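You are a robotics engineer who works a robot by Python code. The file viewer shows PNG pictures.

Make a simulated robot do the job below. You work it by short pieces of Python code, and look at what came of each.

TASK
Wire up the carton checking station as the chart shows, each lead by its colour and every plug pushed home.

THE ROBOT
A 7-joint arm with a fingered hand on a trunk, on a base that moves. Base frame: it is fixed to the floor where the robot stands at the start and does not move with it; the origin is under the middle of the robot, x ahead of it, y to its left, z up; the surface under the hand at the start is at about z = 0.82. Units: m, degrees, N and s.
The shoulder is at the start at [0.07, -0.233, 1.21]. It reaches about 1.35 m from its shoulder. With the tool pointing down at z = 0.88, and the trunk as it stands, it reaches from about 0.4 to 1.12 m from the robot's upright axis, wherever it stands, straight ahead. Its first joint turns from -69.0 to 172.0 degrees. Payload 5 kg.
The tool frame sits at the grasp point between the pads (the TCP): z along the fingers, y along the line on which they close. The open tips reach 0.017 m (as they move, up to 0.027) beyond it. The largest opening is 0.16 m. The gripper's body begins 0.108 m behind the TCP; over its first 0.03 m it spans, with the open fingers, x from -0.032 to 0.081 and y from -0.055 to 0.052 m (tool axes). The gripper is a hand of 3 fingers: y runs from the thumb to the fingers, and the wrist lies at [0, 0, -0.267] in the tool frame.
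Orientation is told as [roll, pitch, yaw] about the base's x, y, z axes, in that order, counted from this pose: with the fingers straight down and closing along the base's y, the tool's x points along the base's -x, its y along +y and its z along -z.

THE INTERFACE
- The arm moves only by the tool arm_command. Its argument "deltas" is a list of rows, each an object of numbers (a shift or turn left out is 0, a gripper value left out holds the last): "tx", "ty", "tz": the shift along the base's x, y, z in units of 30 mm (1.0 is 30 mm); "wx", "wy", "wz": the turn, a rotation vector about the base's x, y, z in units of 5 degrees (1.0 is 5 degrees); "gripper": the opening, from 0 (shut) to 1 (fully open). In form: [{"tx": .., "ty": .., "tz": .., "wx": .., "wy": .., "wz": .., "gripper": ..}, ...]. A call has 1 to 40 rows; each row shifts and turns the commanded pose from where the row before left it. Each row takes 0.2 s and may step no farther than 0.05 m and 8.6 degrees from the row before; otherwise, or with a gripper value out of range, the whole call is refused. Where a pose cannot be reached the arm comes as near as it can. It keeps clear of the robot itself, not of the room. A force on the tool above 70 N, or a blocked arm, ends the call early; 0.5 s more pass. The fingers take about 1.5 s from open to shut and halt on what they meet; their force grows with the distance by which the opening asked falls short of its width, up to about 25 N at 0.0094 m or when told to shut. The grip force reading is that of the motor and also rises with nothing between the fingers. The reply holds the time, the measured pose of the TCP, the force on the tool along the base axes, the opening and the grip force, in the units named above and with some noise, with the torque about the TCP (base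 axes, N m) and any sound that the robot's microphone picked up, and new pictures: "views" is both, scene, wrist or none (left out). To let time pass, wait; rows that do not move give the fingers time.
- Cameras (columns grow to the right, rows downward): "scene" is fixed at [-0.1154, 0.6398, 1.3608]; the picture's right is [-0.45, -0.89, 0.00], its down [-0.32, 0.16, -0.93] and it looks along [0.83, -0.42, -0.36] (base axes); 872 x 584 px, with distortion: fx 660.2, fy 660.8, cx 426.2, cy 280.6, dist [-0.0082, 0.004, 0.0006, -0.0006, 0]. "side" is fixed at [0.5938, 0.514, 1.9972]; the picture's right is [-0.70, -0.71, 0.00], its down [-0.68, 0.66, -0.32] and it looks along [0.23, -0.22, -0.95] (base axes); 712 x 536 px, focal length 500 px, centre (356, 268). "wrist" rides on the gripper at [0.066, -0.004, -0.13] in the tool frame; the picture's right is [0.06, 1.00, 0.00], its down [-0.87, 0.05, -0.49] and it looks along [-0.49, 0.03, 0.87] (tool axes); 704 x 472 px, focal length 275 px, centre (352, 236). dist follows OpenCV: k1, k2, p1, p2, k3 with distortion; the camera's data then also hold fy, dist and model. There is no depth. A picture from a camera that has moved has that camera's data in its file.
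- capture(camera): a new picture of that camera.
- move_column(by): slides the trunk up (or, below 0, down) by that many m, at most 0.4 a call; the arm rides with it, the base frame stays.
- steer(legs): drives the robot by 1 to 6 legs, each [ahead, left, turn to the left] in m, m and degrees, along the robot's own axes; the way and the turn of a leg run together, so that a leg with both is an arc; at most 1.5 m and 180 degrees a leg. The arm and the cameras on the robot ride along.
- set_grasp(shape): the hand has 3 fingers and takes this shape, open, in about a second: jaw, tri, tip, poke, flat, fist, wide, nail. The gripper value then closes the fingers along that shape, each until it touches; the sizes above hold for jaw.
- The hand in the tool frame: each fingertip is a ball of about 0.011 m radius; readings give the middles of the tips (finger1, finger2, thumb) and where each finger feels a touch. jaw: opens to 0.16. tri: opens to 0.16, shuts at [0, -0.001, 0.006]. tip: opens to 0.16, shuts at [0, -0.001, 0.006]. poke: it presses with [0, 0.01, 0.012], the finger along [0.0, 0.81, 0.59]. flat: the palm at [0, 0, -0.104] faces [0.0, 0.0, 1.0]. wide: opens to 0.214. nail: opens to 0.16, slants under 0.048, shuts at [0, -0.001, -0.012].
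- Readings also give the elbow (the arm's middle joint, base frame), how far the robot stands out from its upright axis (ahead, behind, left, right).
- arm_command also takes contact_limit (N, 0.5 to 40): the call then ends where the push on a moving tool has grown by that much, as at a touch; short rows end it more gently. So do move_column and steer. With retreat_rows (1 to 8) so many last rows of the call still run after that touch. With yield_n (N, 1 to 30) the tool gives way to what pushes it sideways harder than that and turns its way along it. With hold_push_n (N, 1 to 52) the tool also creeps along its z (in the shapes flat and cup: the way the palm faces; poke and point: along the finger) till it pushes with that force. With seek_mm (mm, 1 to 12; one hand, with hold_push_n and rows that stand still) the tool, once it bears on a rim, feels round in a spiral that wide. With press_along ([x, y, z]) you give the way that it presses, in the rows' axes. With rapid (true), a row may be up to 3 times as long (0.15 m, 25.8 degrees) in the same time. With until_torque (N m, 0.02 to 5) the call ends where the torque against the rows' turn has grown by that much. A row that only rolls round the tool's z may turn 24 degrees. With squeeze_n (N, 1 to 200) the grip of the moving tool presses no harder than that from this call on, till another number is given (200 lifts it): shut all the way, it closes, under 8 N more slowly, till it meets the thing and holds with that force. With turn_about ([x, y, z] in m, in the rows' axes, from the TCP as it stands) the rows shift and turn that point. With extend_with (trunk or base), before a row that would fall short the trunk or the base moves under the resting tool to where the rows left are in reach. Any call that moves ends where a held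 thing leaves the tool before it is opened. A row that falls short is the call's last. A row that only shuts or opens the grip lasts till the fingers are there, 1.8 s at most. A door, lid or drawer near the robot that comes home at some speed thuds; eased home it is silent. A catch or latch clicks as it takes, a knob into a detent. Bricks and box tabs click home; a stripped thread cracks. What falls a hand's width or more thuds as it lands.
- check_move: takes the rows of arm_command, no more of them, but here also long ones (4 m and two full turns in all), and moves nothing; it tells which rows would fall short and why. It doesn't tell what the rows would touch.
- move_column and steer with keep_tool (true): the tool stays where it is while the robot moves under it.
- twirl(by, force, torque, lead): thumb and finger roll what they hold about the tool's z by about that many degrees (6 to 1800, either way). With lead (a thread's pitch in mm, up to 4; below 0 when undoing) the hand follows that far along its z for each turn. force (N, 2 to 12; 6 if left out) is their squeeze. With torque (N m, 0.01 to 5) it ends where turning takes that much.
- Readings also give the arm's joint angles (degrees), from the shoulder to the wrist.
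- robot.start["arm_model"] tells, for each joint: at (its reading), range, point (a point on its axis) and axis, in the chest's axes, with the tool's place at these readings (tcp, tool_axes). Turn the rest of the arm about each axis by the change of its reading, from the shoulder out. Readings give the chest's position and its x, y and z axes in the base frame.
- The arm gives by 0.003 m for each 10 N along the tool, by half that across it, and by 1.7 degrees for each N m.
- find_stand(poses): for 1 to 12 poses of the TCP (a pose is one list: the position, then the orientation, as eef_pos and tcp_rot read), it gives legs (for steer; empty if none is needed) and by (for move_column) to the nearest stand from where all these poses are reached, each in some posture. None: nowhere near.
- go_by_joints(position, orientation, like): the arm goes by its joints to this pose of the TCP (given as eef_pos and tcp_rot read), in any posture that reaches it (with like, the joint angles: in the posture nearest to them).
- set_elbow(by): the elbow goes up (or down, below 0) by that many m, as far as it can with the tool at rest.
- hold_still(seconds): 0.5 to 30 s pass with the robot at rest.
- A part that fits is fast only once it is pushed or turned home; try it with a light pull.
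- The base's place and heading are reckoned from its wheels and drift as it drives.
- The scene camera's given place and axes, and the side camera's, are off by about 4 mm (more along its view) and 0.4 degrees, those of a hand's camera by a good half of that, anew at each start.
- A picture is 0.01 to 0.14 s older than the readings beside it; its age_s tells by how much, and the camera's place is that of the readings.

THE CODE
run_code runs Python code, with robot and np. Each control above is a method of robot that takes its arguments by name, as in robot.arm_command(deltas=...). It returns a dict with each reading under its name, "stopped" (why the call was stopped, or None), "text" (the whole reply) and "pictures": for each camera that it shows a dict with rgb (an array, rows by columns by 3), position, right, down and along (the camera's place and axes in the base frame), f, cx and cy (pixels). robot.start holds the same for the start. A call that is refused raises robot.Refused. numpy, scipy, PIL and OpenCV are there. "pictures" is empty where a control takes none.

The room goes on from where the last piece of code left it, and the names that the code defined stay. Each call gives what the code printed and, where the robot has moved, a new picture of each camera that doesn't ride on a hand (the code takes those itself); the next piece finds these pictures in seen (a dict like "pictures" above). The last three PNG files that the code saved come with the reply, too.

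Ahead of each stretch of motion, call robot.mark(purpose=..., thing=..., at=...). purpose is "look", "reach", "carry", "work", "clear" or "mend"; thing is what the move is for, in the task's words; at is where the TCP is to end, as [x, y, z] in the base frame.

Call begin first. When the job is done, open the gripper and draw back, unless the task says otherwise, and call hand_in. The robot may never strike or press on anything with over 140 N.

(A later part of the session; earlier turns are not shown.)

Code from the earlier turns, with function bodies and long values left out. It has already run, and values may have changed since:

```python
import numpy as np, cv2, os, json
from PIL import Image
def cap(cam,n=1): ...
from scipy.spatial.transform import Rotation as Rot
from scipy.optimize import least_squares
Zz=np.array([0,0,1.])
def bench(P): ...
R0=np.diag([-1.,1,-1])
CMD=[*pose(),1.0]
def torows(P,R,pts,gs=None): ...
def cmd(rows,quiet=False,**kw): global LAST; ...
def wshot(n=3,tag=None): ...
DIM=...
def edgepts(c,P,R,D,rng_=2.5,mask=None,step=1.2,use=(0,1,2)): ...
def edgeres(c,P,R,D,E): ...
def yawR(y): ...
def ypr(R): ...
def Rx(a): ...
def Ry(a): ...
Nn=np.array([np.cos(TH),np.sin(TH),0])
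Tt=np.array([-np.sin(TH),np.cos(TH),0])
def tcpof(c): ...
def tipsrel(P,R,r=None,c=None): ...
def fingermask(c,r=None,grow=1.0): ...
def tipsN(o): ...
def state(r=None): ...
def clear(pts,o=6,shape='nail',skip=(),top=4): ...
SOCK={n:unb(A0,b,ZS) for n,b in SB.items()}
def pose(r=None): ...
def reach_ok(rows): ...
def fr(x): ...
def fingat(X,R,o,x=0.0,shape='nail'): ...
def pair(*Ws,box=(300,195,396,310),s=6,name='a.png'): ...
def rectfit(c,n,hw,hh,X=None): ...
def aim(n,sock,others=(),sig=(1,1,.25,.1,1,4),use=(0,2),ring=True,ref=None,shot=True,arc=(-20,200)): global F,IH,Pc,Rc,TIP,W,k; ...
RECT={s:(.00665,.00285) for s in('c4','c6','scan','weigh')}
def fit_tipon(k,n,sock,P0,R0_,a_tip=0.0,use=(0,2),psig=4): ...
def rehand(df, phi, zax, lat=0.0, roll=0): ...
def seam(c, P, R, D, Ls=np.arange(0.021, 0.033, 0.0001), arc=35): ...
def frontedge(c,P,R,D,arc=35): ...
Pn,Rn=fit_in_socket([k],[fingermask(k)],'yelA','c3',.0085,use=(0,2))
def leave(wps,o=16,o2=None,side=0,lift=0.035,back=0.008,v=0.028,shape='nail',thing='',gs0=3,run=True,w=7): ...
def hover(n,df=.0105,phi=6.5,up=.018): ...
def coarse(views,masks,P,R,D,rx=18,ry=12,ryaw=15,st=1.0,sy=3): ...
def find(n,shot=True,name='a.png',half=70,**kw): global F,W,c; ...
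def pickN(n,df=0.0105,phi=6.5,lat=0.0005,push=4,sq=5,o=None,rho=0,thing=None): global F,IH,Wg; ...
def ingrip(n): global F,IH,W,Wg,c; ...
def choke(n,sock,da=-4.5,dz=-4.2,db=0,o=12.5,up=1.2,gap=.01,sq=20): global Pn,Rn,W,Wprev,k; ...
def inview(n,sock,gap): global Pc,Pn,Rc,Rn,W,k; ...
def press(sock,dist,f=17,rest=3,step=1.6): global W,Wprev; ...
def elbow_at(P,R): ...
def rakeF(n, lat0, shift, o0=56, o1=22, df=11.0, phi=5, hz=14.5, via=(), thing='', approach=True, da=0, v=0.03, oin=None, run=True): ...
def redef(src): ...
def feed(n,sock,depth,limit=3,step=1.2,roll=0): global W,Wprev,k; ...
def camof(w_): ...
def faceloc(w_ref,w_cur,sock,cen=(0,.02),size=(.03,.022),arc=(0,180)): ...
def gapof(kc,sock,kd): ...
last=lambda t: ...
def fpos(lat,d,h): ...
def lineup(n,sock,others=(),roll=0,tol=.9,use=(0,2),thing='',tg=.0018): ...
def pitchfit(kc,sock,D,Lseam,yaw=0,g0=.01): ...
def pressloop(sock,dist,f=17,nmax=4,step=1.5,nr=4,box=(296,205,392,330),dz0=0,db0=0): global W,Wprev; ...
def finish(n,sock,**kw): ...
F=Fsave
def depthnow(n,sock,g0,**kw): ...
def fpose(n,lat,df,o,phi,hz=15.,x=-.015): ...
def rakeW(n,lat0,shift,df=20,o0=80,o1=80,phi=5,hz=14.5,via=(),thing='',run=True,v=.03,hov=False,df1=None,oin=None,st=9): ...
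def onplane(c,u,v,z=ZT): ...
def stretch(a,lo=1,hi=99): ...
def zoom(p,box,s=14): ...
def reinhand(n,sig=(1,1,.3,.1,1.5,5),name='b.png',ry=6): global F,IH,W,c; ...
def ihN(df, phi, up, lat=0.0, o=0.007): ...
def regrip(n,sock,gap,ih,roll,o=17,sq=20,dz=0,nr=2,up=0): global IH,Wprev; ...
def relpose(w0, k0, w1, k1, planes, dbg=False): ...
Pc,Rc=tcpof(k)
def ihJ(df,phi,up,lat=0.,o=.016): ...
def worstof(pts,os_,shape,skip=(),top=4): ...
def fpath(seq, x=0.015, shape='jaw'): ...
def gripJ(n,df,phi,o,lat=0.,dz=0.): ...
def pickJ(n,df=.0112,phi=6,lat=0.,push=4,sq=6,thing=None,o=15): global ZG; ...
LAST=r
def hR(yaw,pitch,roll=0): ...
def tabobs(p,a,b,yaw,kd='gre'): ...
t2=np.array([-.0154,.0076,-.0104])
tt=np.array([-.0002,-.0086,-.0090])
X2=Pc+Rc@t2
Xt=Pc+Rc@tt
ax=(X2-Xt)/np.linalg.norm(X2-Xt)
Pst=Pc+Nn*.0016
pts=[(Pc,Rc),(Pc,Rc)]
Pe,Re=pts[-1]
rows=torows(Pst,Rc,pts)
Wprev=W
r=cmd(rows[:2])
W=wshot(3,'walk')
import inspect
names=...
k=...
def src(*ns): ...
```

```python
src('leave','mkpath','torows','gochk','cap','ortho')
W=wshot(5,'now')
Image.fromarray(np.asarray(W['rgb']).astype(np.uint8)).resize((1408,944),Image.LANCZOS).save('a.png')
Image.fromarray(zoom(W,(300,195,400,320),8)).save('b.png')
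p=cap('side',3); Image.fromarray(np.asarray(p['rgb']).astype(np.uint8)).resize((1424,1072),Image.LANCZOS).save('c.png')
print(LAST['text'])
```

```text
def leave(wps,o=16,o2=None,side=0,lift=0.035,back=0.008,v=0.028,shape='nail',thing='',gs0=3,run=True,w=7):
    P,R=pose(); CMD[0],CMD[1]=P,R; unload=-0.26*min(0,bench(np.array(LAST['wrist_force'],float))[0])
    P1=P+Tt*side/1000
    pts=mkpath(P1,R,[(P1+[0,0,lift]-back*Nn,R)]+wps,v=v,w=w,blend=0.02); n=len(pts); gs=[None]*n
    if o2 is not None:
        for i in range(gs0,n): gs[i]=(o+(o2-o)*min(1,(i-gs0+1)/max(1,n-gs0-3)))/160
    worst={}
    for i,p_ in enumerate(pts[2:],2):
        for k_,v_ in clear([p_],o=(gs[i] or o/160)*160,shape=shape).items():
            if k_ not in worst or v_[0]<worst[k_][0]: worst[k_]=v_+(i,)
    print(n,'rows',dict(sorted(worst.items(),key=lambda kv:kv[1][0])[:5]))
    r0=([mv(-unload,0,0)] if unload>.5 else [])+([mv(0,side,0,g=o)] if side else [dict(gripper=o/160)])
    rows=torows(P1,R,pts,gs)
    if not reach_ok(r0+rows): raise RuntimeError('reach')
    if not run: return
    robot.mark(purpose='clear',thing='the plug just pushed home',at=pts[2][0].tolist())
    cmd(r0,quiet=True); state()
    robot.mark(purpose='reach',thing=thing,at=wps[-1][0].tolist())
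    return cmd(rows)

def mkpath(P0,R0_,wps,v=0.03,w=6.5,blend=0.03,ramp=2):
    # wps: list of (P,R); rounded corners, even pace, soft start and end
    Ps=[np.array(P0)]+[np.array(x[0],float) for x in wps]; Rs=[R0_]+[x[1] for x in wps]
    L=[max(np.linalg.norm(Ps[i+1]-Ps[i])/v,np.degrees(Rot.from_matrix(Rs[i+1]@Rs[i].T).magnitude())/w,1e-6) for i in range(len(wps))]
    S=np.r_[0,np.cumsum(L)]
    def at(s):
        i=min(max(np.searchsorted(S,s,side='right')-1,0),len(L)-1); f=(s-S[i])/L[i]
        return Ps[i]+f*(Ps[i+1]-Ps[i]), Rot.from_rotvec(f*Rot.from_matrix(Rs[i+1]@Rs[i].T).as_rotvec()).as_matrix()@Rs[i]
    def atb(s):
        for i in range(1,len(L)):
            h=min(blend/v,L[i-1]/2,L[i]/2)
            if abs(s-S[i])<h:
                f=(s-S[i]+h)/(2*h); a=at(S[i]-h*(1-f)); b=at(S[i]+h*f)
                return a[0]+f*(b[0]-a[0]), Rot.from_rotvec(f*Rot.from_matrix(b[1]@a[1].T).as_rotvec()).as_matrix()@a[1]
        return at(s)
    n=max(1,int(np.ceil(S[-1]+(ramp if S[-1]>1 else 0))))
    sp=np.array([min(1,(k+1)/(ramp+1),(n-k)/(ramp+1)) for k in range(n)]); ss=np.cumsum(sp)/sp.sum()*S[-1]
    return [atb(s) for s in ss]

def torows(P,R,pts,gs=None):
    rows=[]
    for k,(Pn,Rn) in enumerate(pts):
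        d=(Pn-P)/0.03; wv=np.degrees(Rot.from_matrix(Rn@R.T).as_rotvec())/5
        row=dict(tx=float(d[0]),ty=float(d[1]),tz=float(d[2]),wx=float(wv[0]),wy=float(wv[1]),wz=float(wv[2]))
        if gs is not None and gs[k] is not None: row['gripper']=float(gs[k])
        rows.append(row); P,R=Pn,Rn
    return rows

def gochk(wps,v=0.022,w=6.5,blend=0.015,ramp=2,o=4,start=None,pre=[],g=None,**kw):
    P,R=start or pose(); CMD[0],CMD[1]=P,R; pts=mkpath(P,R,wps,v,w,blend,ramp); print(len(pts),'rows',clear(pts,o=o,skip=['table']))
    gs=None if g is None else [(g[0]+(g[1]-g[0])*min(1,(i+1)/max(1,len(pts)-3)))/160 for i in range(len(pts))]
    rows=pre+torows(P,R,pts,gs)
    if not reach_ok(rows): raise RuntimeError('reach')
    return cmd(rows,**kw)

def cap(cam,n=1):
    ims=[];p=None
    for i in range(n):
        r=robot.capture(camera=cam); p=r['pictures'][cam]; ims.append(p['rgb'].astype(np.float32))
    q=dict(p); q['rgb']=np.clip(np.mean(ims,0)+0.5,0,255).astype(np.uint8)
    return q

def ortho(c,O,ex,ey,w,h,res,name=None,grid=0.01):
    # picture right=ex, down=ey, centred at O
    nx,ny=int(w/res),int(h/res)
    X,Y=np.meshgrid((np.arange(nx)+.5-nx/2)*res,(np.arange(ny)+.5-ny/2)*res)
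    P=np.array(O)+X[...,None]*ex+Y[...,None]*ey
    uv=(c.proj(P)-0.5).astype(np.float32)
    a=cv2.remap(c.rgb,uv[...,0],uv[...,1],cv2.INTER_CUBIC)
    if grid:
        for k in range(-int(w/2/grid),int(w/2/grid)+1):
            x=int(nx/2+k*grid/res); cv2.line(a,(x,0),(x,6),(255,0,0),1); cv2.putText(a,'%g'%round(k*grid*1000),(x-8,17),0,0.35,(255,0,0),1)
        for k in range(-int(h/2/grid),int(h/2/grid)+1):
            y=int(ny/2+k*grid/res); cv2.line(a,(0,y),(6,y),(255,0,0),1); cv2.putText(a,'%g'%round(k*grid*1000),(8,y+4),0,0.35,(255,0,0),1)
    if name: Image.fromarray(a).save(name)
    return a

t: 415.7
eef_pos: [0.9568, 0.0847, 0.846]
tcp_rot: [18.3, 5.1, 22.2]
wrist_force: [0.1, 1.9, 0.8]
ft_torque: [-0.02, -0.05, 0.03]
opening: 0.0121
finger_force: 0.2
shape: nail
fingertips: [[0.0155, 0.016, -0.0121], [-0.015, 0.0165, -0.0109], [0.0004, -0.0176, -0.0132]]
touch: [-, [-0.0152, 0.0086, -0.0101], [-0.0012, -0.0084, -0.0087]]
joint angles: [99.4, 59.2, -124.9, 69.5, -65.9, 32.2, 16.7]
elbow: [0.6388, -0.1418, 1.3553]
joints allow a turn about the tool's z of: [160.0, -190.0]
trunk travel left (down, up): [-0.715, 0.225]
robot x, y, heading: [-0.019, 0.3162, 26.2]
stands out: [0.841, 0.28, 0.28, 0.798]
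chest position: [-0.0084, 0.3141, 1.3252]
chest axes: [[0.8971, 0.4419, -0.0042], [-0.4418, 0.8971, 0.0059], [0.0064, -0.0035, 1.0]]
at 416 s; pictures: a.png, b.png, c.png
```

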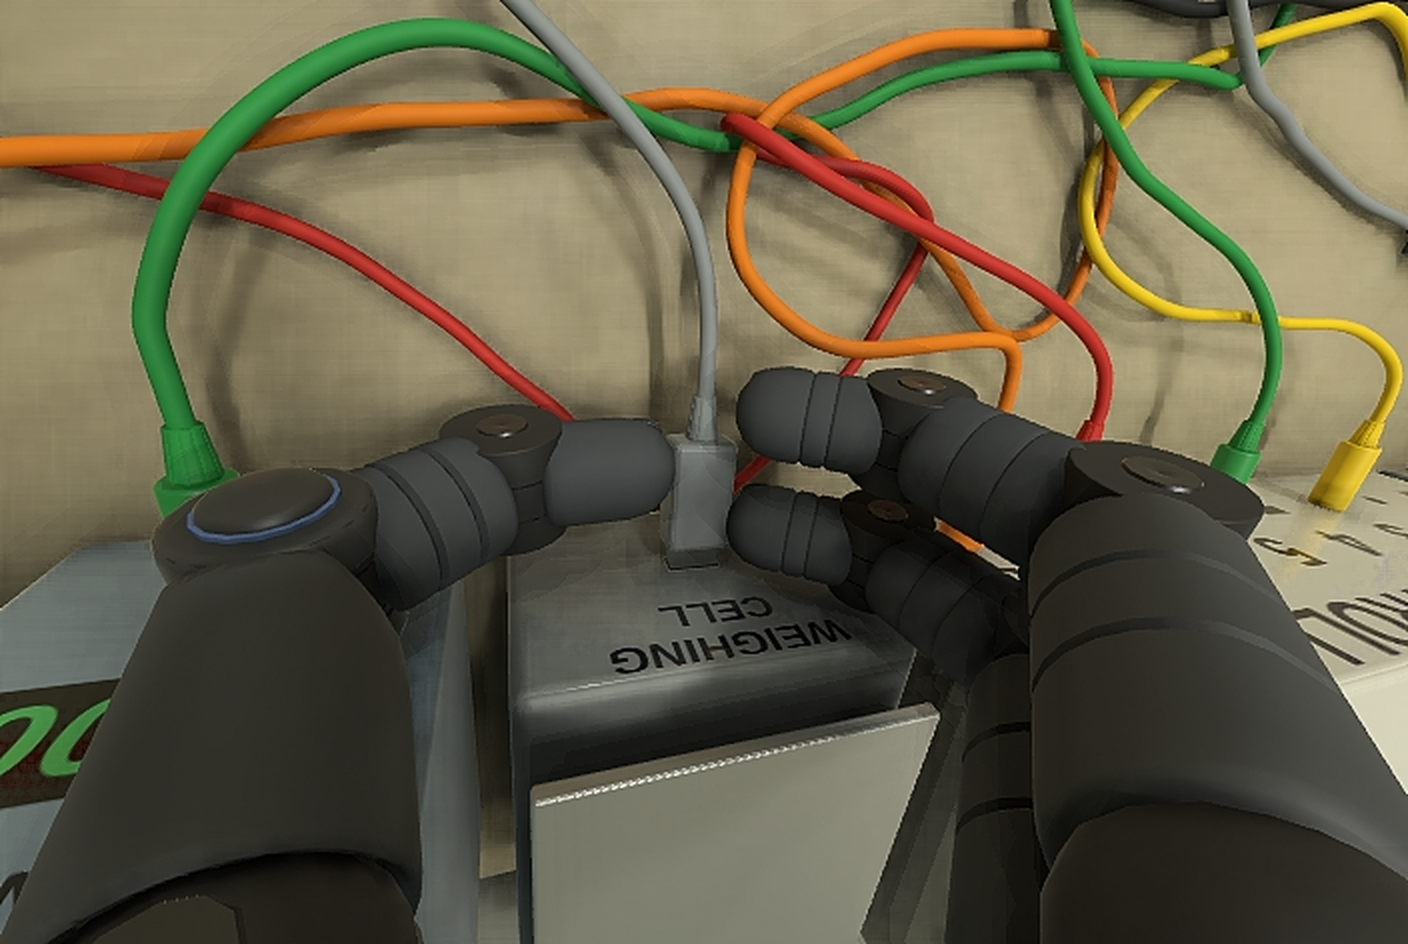

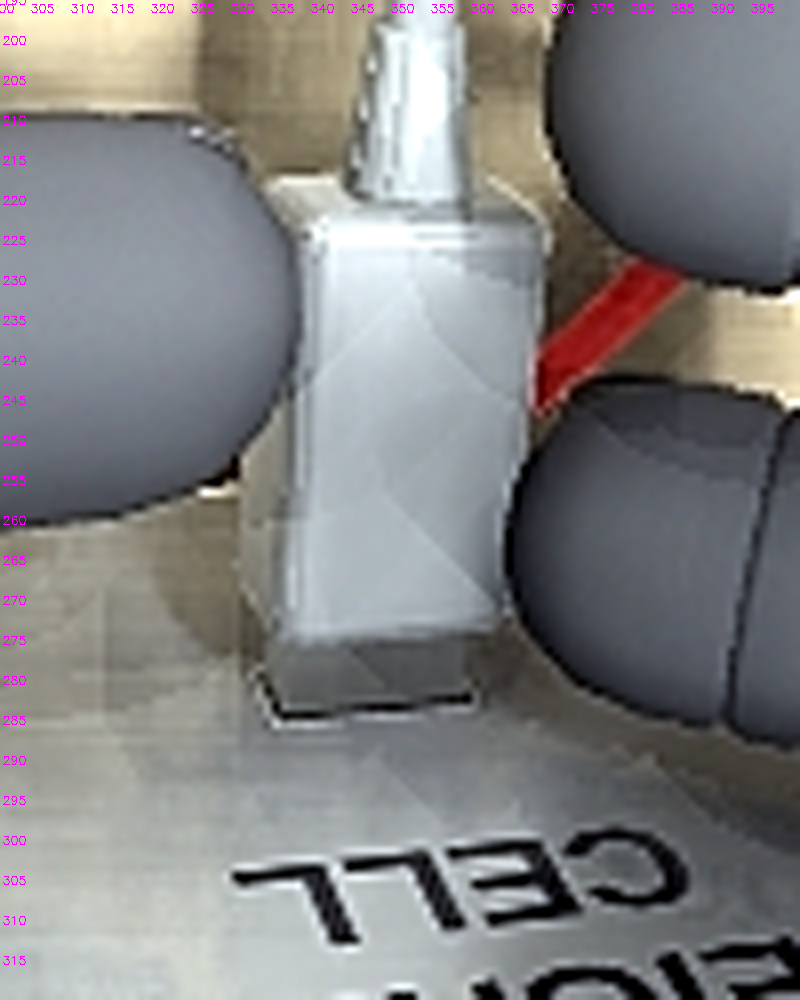

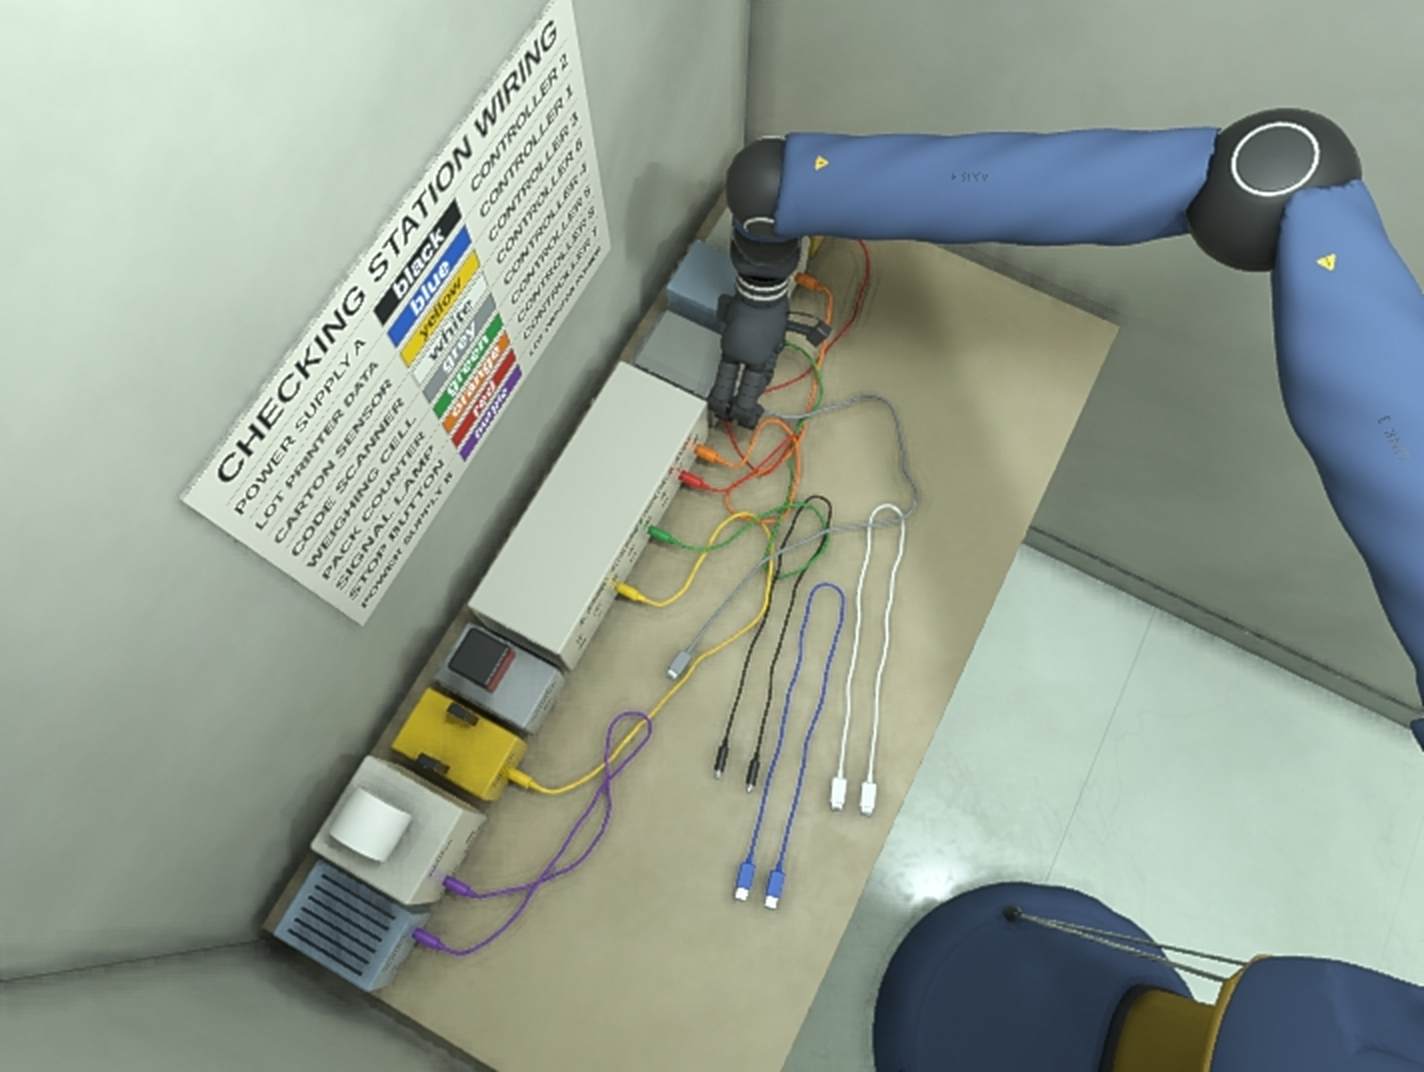

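```python
print(DIM['gre'],RECT, GAP)
inviewF('greA','weigh',.0075,shot=False)
def relp(X): return ((X-Pn)@Rn*1000).round(1)
ft=np.array(LAST['fingertips']); 
print('balls rel plug',[relp(Pc+Rc@t).tolist() for t in ft])
print('touch rel plug',[None if t is None else relp(Pc+Rc@np.array(t)).tolist() for t in LAST['touch']])
P,R=Pc.copy(),Rc.copy()
for row in rows[2:]:
    P=P+0.03*np.array([row.get(k_,0) for k_ in('tx','ty','tz')]); R=Rot.from_rotvec(np.radians(5)*np.array([row.get(k_,0) for k_ in('wx','wy','wz')])).as_matrix()@R
    print([relp(P+R@t).tolist() for t in ft], Rot.from_matrix(yawR(0).T@R@R0.T).as_euler('ZYX',degrees=True).round(1), clear([(P,R)],o=10,skip=['table']))
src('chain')
```

```text
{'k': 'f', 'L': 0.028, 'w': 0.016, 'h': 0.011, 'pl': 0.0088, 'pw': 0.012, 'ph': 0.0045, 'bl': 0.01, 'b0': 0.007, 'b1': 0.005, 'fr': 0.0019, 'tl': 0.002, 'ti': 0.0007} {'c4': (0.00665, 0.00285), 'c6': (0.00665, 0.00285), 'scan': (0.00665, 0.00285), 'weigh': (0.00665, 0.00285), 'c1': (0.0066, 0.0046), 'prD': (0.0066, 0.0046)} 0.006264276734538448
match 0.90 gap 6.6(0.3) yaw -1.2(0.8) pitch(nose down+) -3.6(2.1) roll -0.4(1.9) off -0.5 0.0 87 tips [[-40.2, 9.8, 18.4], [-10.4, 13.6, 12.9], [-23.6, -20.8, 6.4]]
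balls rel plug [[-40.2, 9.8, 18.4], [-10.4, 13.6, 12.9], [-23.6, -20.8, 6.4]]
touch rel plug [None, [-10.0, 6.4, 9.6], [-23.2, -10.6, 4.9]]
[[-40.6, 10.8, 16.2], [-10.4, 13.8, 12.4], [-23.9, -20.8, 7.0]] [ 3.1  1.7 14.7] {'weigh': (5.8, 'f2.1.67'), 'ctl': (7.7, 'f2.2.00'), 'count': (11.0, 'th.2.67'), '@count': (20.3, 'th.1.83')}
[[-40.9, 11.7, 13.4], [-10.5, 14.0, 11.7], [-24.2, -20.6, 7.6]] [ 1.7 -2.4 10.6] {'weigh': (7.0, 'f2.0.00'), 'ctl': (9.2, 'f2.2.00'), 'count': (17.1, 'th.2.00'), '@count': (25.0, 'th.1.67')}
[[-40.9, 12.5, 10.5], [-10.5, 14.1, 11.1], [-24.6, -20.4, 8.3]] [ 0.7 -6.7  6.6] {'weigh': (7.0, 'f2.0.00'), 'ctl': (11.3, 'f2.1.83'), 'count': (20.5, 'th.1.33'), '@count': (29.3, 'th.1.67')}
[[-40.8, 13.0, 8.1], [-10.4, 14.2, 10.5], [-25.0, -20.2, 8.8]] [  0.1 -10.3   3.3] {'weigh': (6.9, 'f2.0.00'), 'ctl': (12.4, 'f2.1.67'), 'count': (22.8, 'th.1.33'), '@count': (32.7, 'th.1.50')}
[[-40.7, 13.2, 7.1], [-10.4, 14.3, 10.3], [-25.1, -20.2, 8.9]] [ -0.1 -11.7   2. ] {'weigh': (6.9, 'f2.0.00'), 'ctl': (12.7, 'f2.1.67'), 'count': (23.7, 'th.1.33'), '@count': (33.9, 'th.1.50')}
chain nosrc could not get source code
at 416 s; pictures: a.png
```

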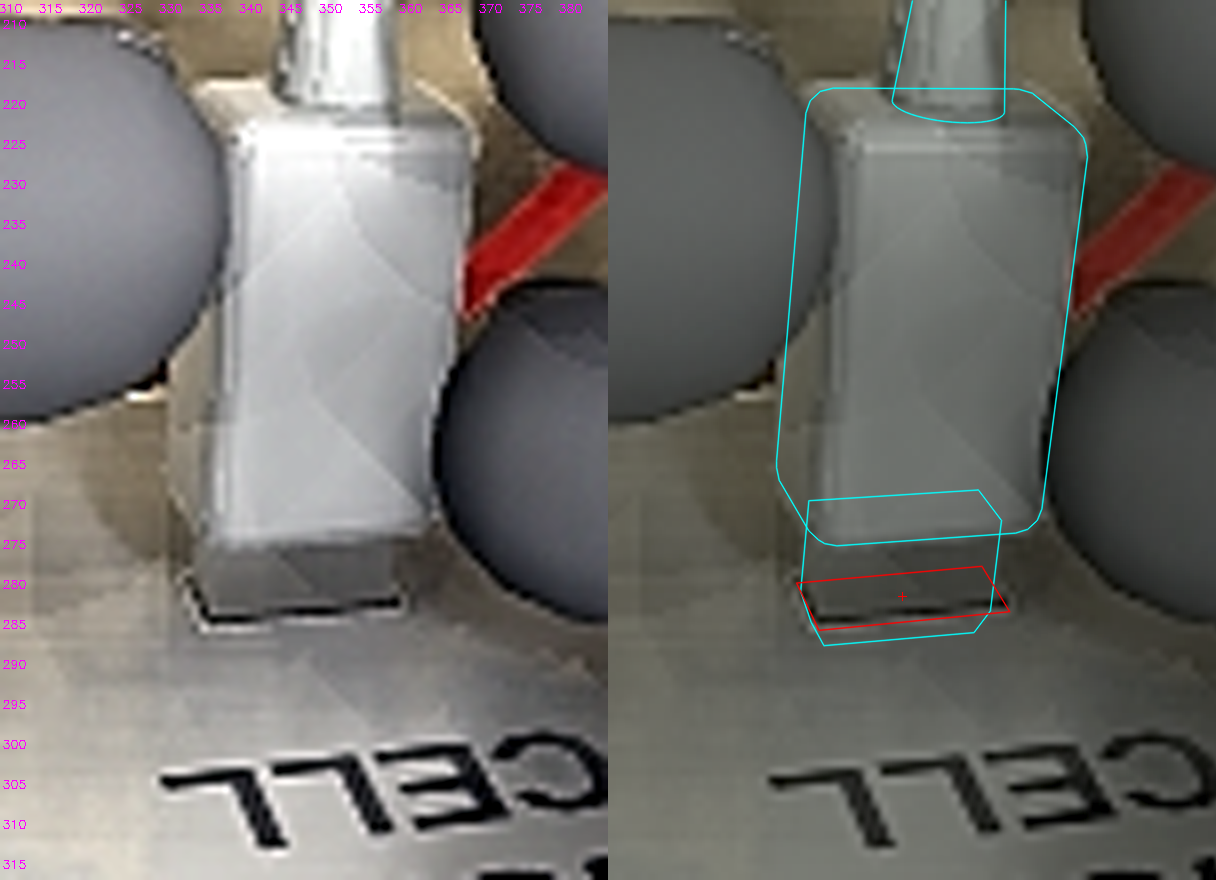

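```python
rr=[dict(r_) for r_ in rows[2:]]
for r_ in rr:
    d=Nn*0.6/30/len(rr); r_['tx']+=float(d[0]); r_['ty']+=float(d[1])
CMD[0],CMD[1]=pose()
robot.mark(purpose='mend',thing='grey plug that crept in the pinch: level the hand on it',at=(pose()[0]+Nn*.003-Zz*.003).tolist())
r=cmd(rr); state(); print(r['fingertips'])
Wprev=W
inviewF('greA','weigh',.0066,cen=(0,.022),size=(.04,.02))
print('touch rel plug',[None if t is None else relp(Pc+Rc@np.array(t)).tolist() for t in LAST['touch']])
```

```text
t 417.1 pos [0.9603, 0.0847, 0.8442] rot [1.6, -11.2, 17.8] F [-0.1, 1.3, -0.2] open 0.0123 grip 0.0 stop None
   err mm [-0.4  0.9  0.9] deg [-0.6  0.4  0. ] q [102.0, 67.3, -122.7, 90.2, -57.9, -0.3, 31.0] elb [ 0.5  -0.38  1.36]
   F bench [ 0.3  1.3 -0.2] mean None touch [None, [-0.0153, 0.0078, -0.0079], [-0.0001, -0.0064, -0.0107]] | []
[[0.0155, 0.016, -0.0121], [-0.0146, 0.0169, -0.0118], [0.0004, -0.0176, -0.0132]]
match 0.92 gap 6.1(0.5) yaw -1.2(0.3) pitch(nose down+) -6.6(1.8) roll -1.6(1.2) off -0.6 0.3 78 tips [[-40.1, 14.3, 8.2], [-10.1, 15.8, 10.4], [-24.4, -19.0, 8.6]]
touch rel plug [None, [-8.9, 7.0, 6.0], [-23.9, -7.7, 6.8]]
at 417 s; pictures: scene, side, a.png
```

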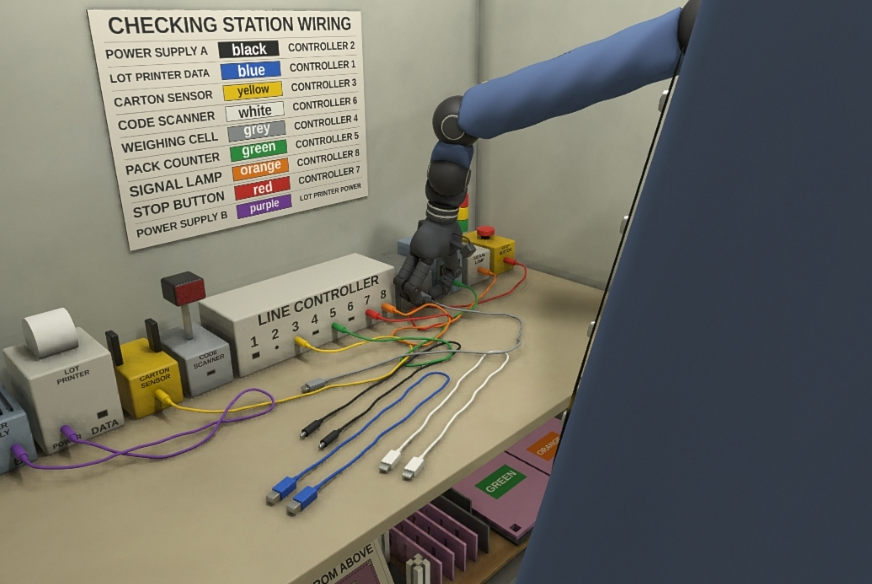

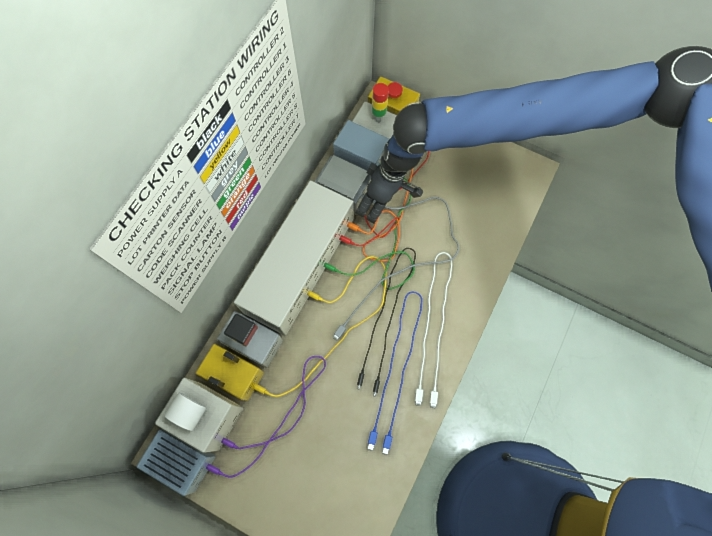

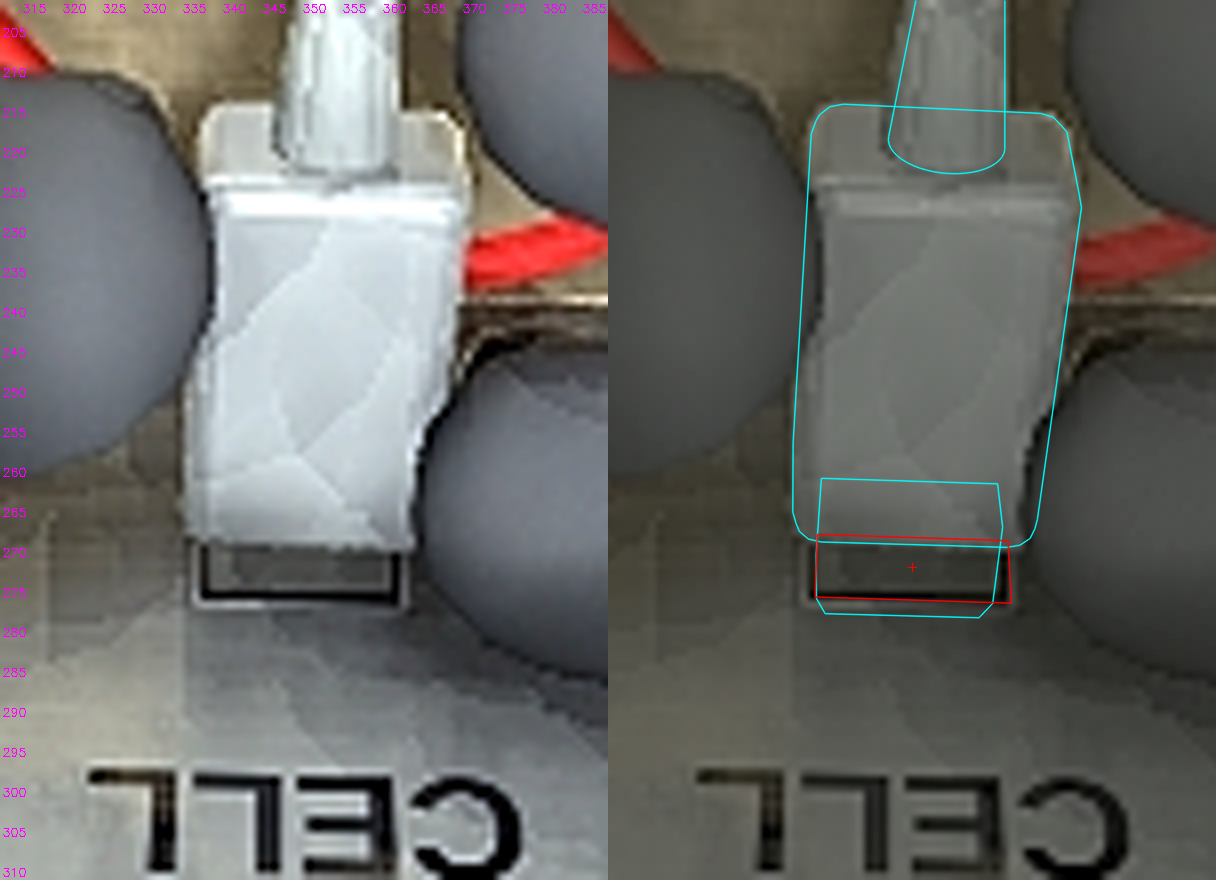

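```python
ft=np.array(LAST['fingertips']); t2,tt=[Pc+Rc@np.array(t) for t in LAST['touch'][1:]]
ax=(tt-t2)/np.linalg.norm(tt-t2); print(ax, np.array([rows[3][k_] for k_ in('wx','wy','wz')])/1.2)
ax=ax+np.array([rows[3][k_] for k_ in('wx','wy','wz')])/1.2*.5; ax/=np.linalg.norm(ax); O=(t2+tt)/2
pts=[]
for an in (4,9,14,17):
    Q=Rot.from_rotvec(ax*np.radians(an)).as_matrix(); P,R=O+Q@(Pc-O)+Nn*.0003*an/17,Q@Rc; pts.append((P,R))
    print([relp(P+R@t).tolist() for t in ft], Rot.from_matrix(yawR(0).T@R@R0.T).as_euler('ZYX',degrees=True).round(1), clear([(P,R)],o=10))
rr=torows(Pc,Rc,pts); CMD[0],CMD[1]=pose(); print(reach_ok(rr))
Image.fromarray(np.asarray(W['rgb']).astype(np.uint8)).resize((1408,944),Image.LANCZOS).save('a.png')
```

```text
[-0.48972638 -0.87140486 -0.02866437] [-0.40144959 -0.88796222 -0.22441328]
[[-40.1, 14.4, 6.3], [-10.2, 16.0, 9.9], [-24.5, -18.9, 9.1]] [  0.3 -14.   -1.4] {'weigh': (6.0, 'f2.0.00'), 'ctl': (11.8, 'f2.1.50'), 'table': (20.8, 'f1.0.00'), 'count': (24.4, 'th.1.17')}
[[-39.8, 14.4, 3.9], [-10.3, 16.1, 9.2], [-24.6, -18.7, 9.7]] [  0.8 -17.5  -5.1] {'weigh': (6.0, 'f2.0.00'), 'ctl': (12.2, 'f2.1.33'), 'table': (18.5, 'f1.0.00'), 'count': (26.0, 'th.1.00')}
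[[-39.5, 14.2, 1.5], [-10.3, 16.3, 8.6], [-24.8, -18.4, 10.3]] [  1.6 -20.9  -8.9] {'weigh': (5.9, 'f2.0.00'), 'ctl': (12.4, 'f2.1.33'), 'table': (16.2, 'f1.0.00'), '@c8': (22.7, 'f2.1.67')}
[[-39.2, 14.1, 0.1], [-10.3, 16.3, 8.2], [-24.9, -18.2, 10.6]] [  2.2 -22.9 -11.3] {'weigh': (5.9, 'f2.0.00'), 'ctl': (12.5, 'f2.1.17'), 'table': (14.9, 'f1.0.00'), '@c8': (20.3, 'f2.1.67')}
True
at 417 s; pictures: scene, side, a.png
```

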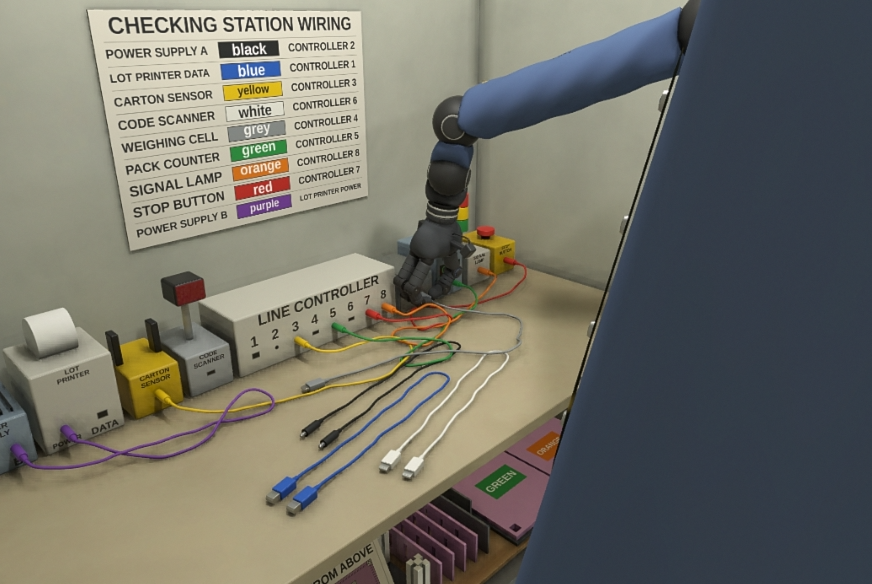

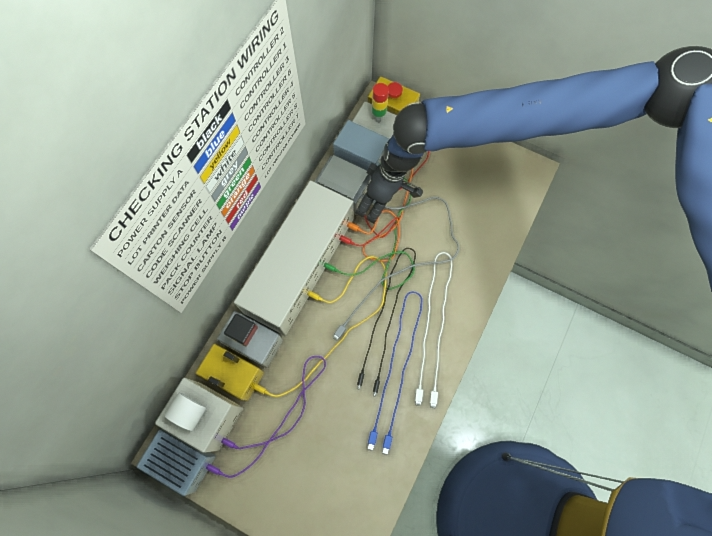

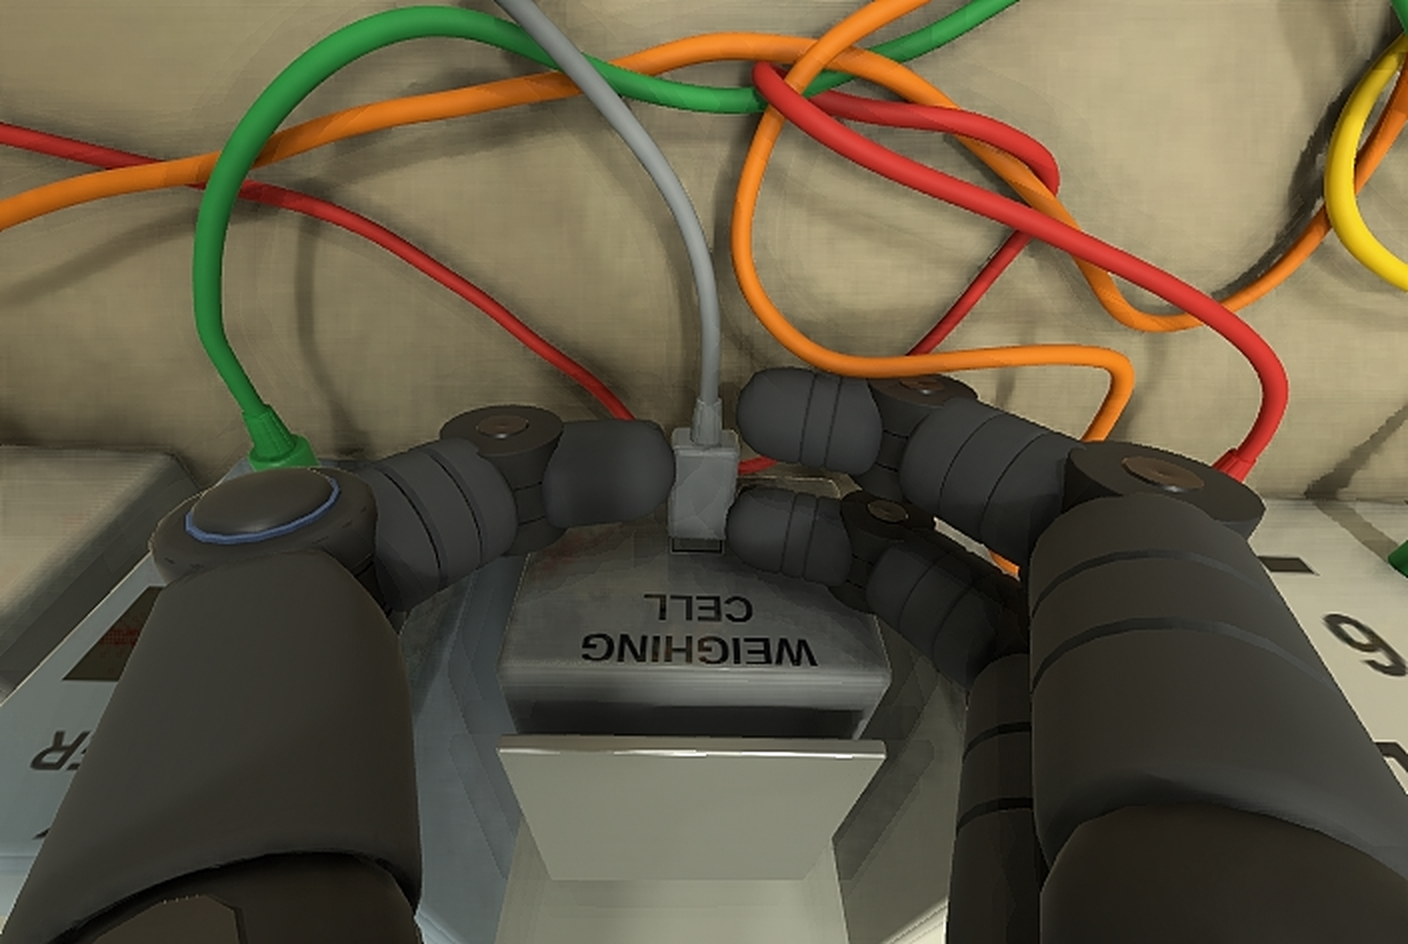

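```python
pts=[]
for an in (4,9,12.5):
    Q=Rot.from_rotvec(ax*np.radians(an)).as_matrix(); pts.append((O+Q@(Pc-O)+Nn*.0004*an/12,Q@Rc))
rr=torows(Pc,Rc,pts); CMD[0],CMD[1]=pose()
r=cmd(rr+[{},dict(gripper=0)],squeeze_n=9); state(); print(r['fingertips'])
Wprev=W
inviewF('greA','weigh',.006,cen=(0,.022),size=(.04,.02))
print('touch rel plug',[None if t is None else relp(Pc+Rc@np.array(t)).tolist() for t in LAST['touch']])
```

```text
t 418.7 pos [0.9628, 0.0837, 0.8427] rot [-7.4, -20.3, 19.2] F [-0.9, 1.3, -0.2] open 0.0099 grip 8.4 stop None
   err mm [ 0.  -0.1 -0.9] deg [ 0.4 -0.3  0.2] q [98.2, 69.5, -119.1, 97.3, -55.6, -17.5, 33.5] elb [ 0.49 -0.39  1.34]
   F bench [-0.5  1.5 -0.2] mean [-1.43, 1.57, 0.19] touch [[0.0121, 0.0042, -0.0085], [-0.014, 0.0075, -0.0088], [0.0012, -0.0081, -0.0113]] | []
[[0.0149, 0.0122, -0.0106], [-0.0147, 0.0168, -0.0104], [0.0, -0.0185, -0.0132]]
match 0.92 gap 3.3(0.6) yaw 0.9(0.8) pitch(nose down+) 3.7(1.0) roll 1.2(1.4) off -0.3 0.1 59 tips [[-40.4, 11.7, -7.4], [-13.0, 16.7, 3.7], [-29.1, -18.0, 5.2]]
touch rel plug [[-37.3, 3.5, -7.1], [-13.4, 7.3, 3.3], [-29.0, -8.0, 1.6]]
at 419 s; pictures: scene, side, a.png
```

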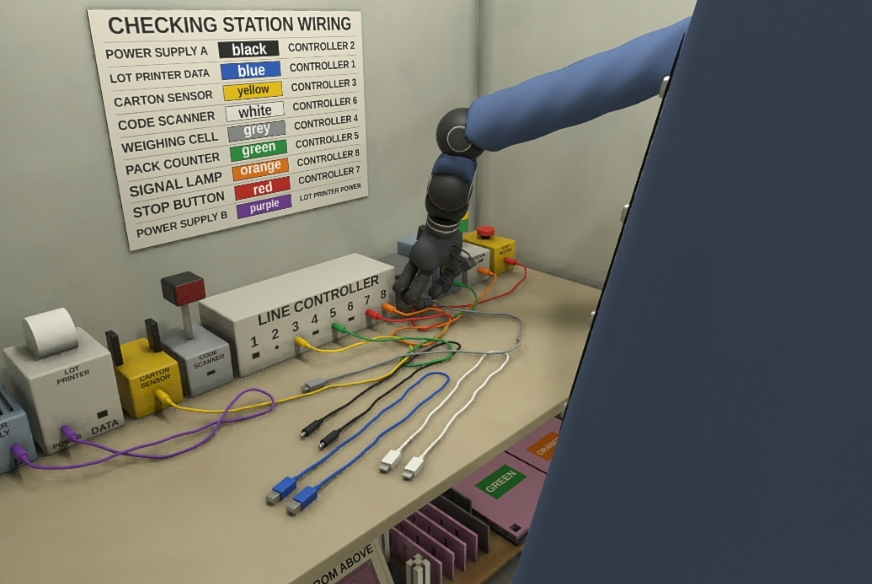

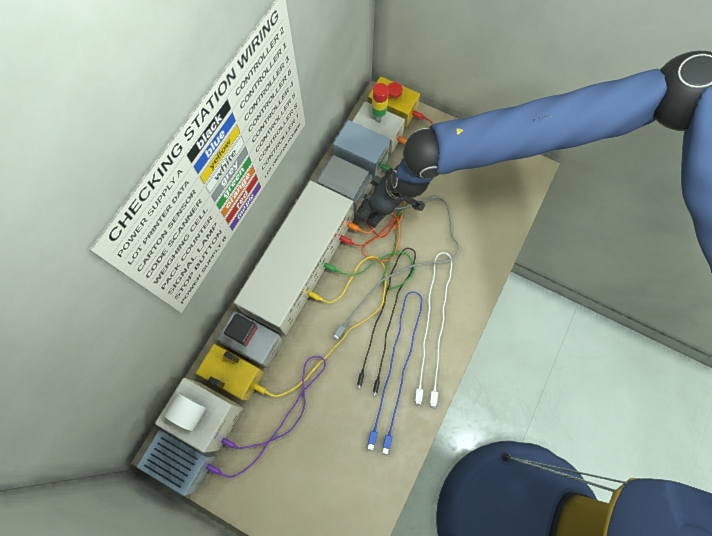

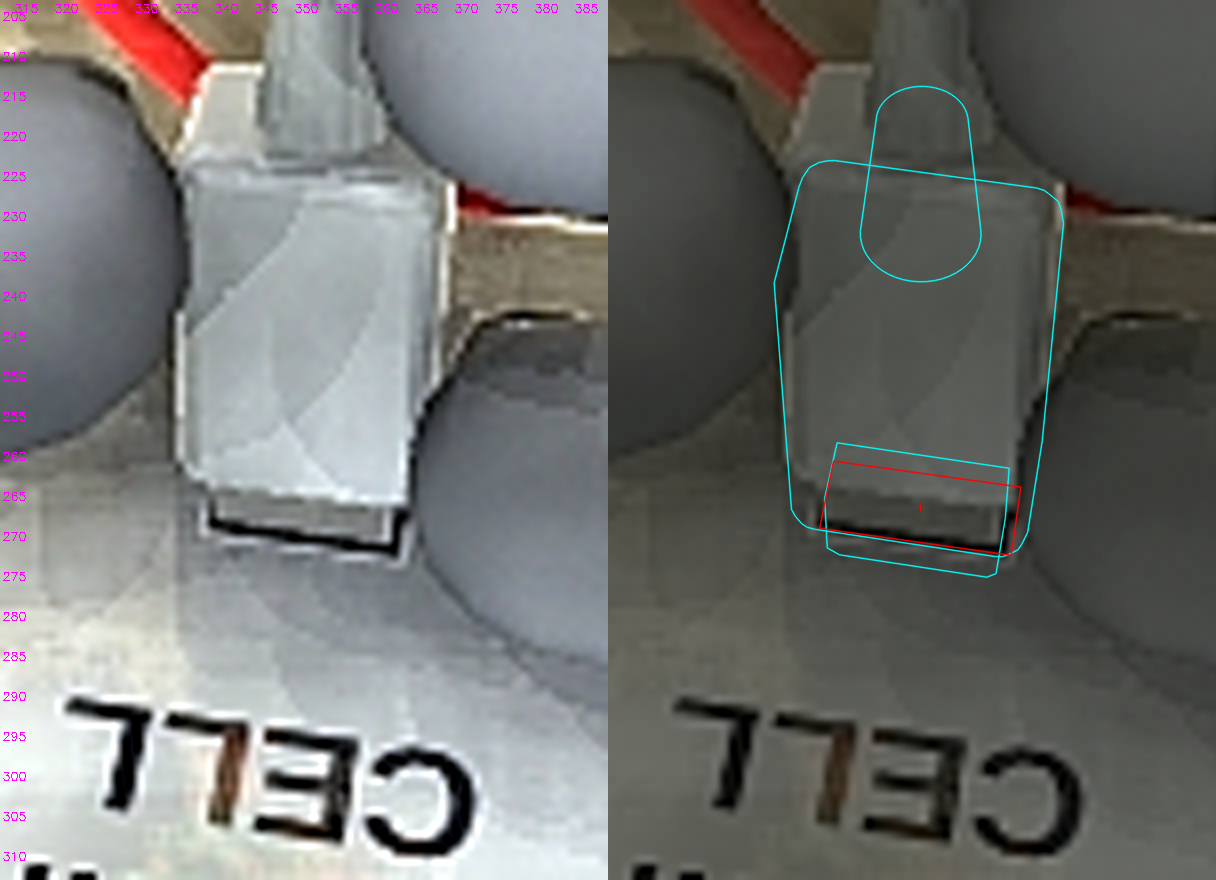

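```python
def inviewF(n,sock,gap,ref=None,shot=True,name='a.png',cen=(0,.022),size=(.04,.02),roll=0,pitch=0,yaw=0,its=(4,3,2,1.5,1.5),gs=.004):
    # camera from the lettering on the face; plug held to the slot, with free gap, yaw, pitch and roll
    global W,k,F,Pc,Rc,Pn,Rn,GAP
    if shot: W=wshot(5,'in '+sock)
    k,mt=faceloc(ref or last('aim '+sock),W,sock,cen=cen,size=size); D=DIM[n[:3]]; m=fingermask(k)
    sg=np.array([gs,.0004,.0003,4,5,3.]); x=np.zeros(6)
    def un(x):
        v=x*sg; R=yawR(yaw+v[3])@Ry(pitch+v[4])@Rx(roll+v[5]); return SOCK[sock]+Tt*v[1]+Zz*v[2]-R[:,0]*(gap+v[0]),R
    for rg in its:
        E=edgepts(k,*un(x),D,rg,m,use=(0,2))
        def f(x):
            r=edgeres(k,*un(x),D,E); s=0.35*rg/1.5; return np.r_[np.sign(r)*np.sqrt(np.log1p((r/s)**2))*s/0.6,x]
        so=least_squares(f,x); x=so.x
    sd=np.sqrt(np.diag(np.linalg.inv(so.jac.T@so.jac)))*sg; v=x*sg; Pn,Rn=un(x); GAP=gap+v[0]; F=dict(P=Pn,R=Rn); Pc,Rc=tcpof(k)
    print('match %.2f gap %.1f(%.1f) yaw %.1f(%.1f) pitch(nose down+) %.1f(%.1f) roll %.1f(%.1f) off %.1f %.1f'%(mt,GAP*1e3,sd[0]*1e3,yaw+v[3],sd[3],pitch+v[4],sd[4],roll+v[5],sd[5],v[1]*1e3,v[2]*1e3),len(E),'tips',tipsrel(Pn,Rn,c=k).tolist())
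    t_=W['r'].get('touch')
    if t_: print('   touch rel plug',[None if t is None else ((Pc+Rc@np.array(t)-Pn)@Rn*1000).round(1).tolist() for t in t_])
    showF(n,sock,name)
inviewF('greA','weigh',.0062,shot=False,pitch=-10,its=(2.5,2,1.5,1.5))
print(bench(Pc-pose()[0])*1000)
```

```text
match 0.92 gap 6.1(0.7) yaw 2.1(0.5) pitch(nose down+) -8.6(1.9) roll 2.5(1.4) off -0.4 0.3 60 tips [[-37.9, 13.0, 1.4], [-8.7, 17.4, 6.4], [-25.0, -16.8, 12.2]]
   touch rel plug [[-35.0, 4.7, 1.3], [-9.4, 8.0, 6.3], [-25.4, -6.9, 8.3]]
[ 1.48194996 -1.50837521  1.23972297]
at 419 s; pictures: a.png
```

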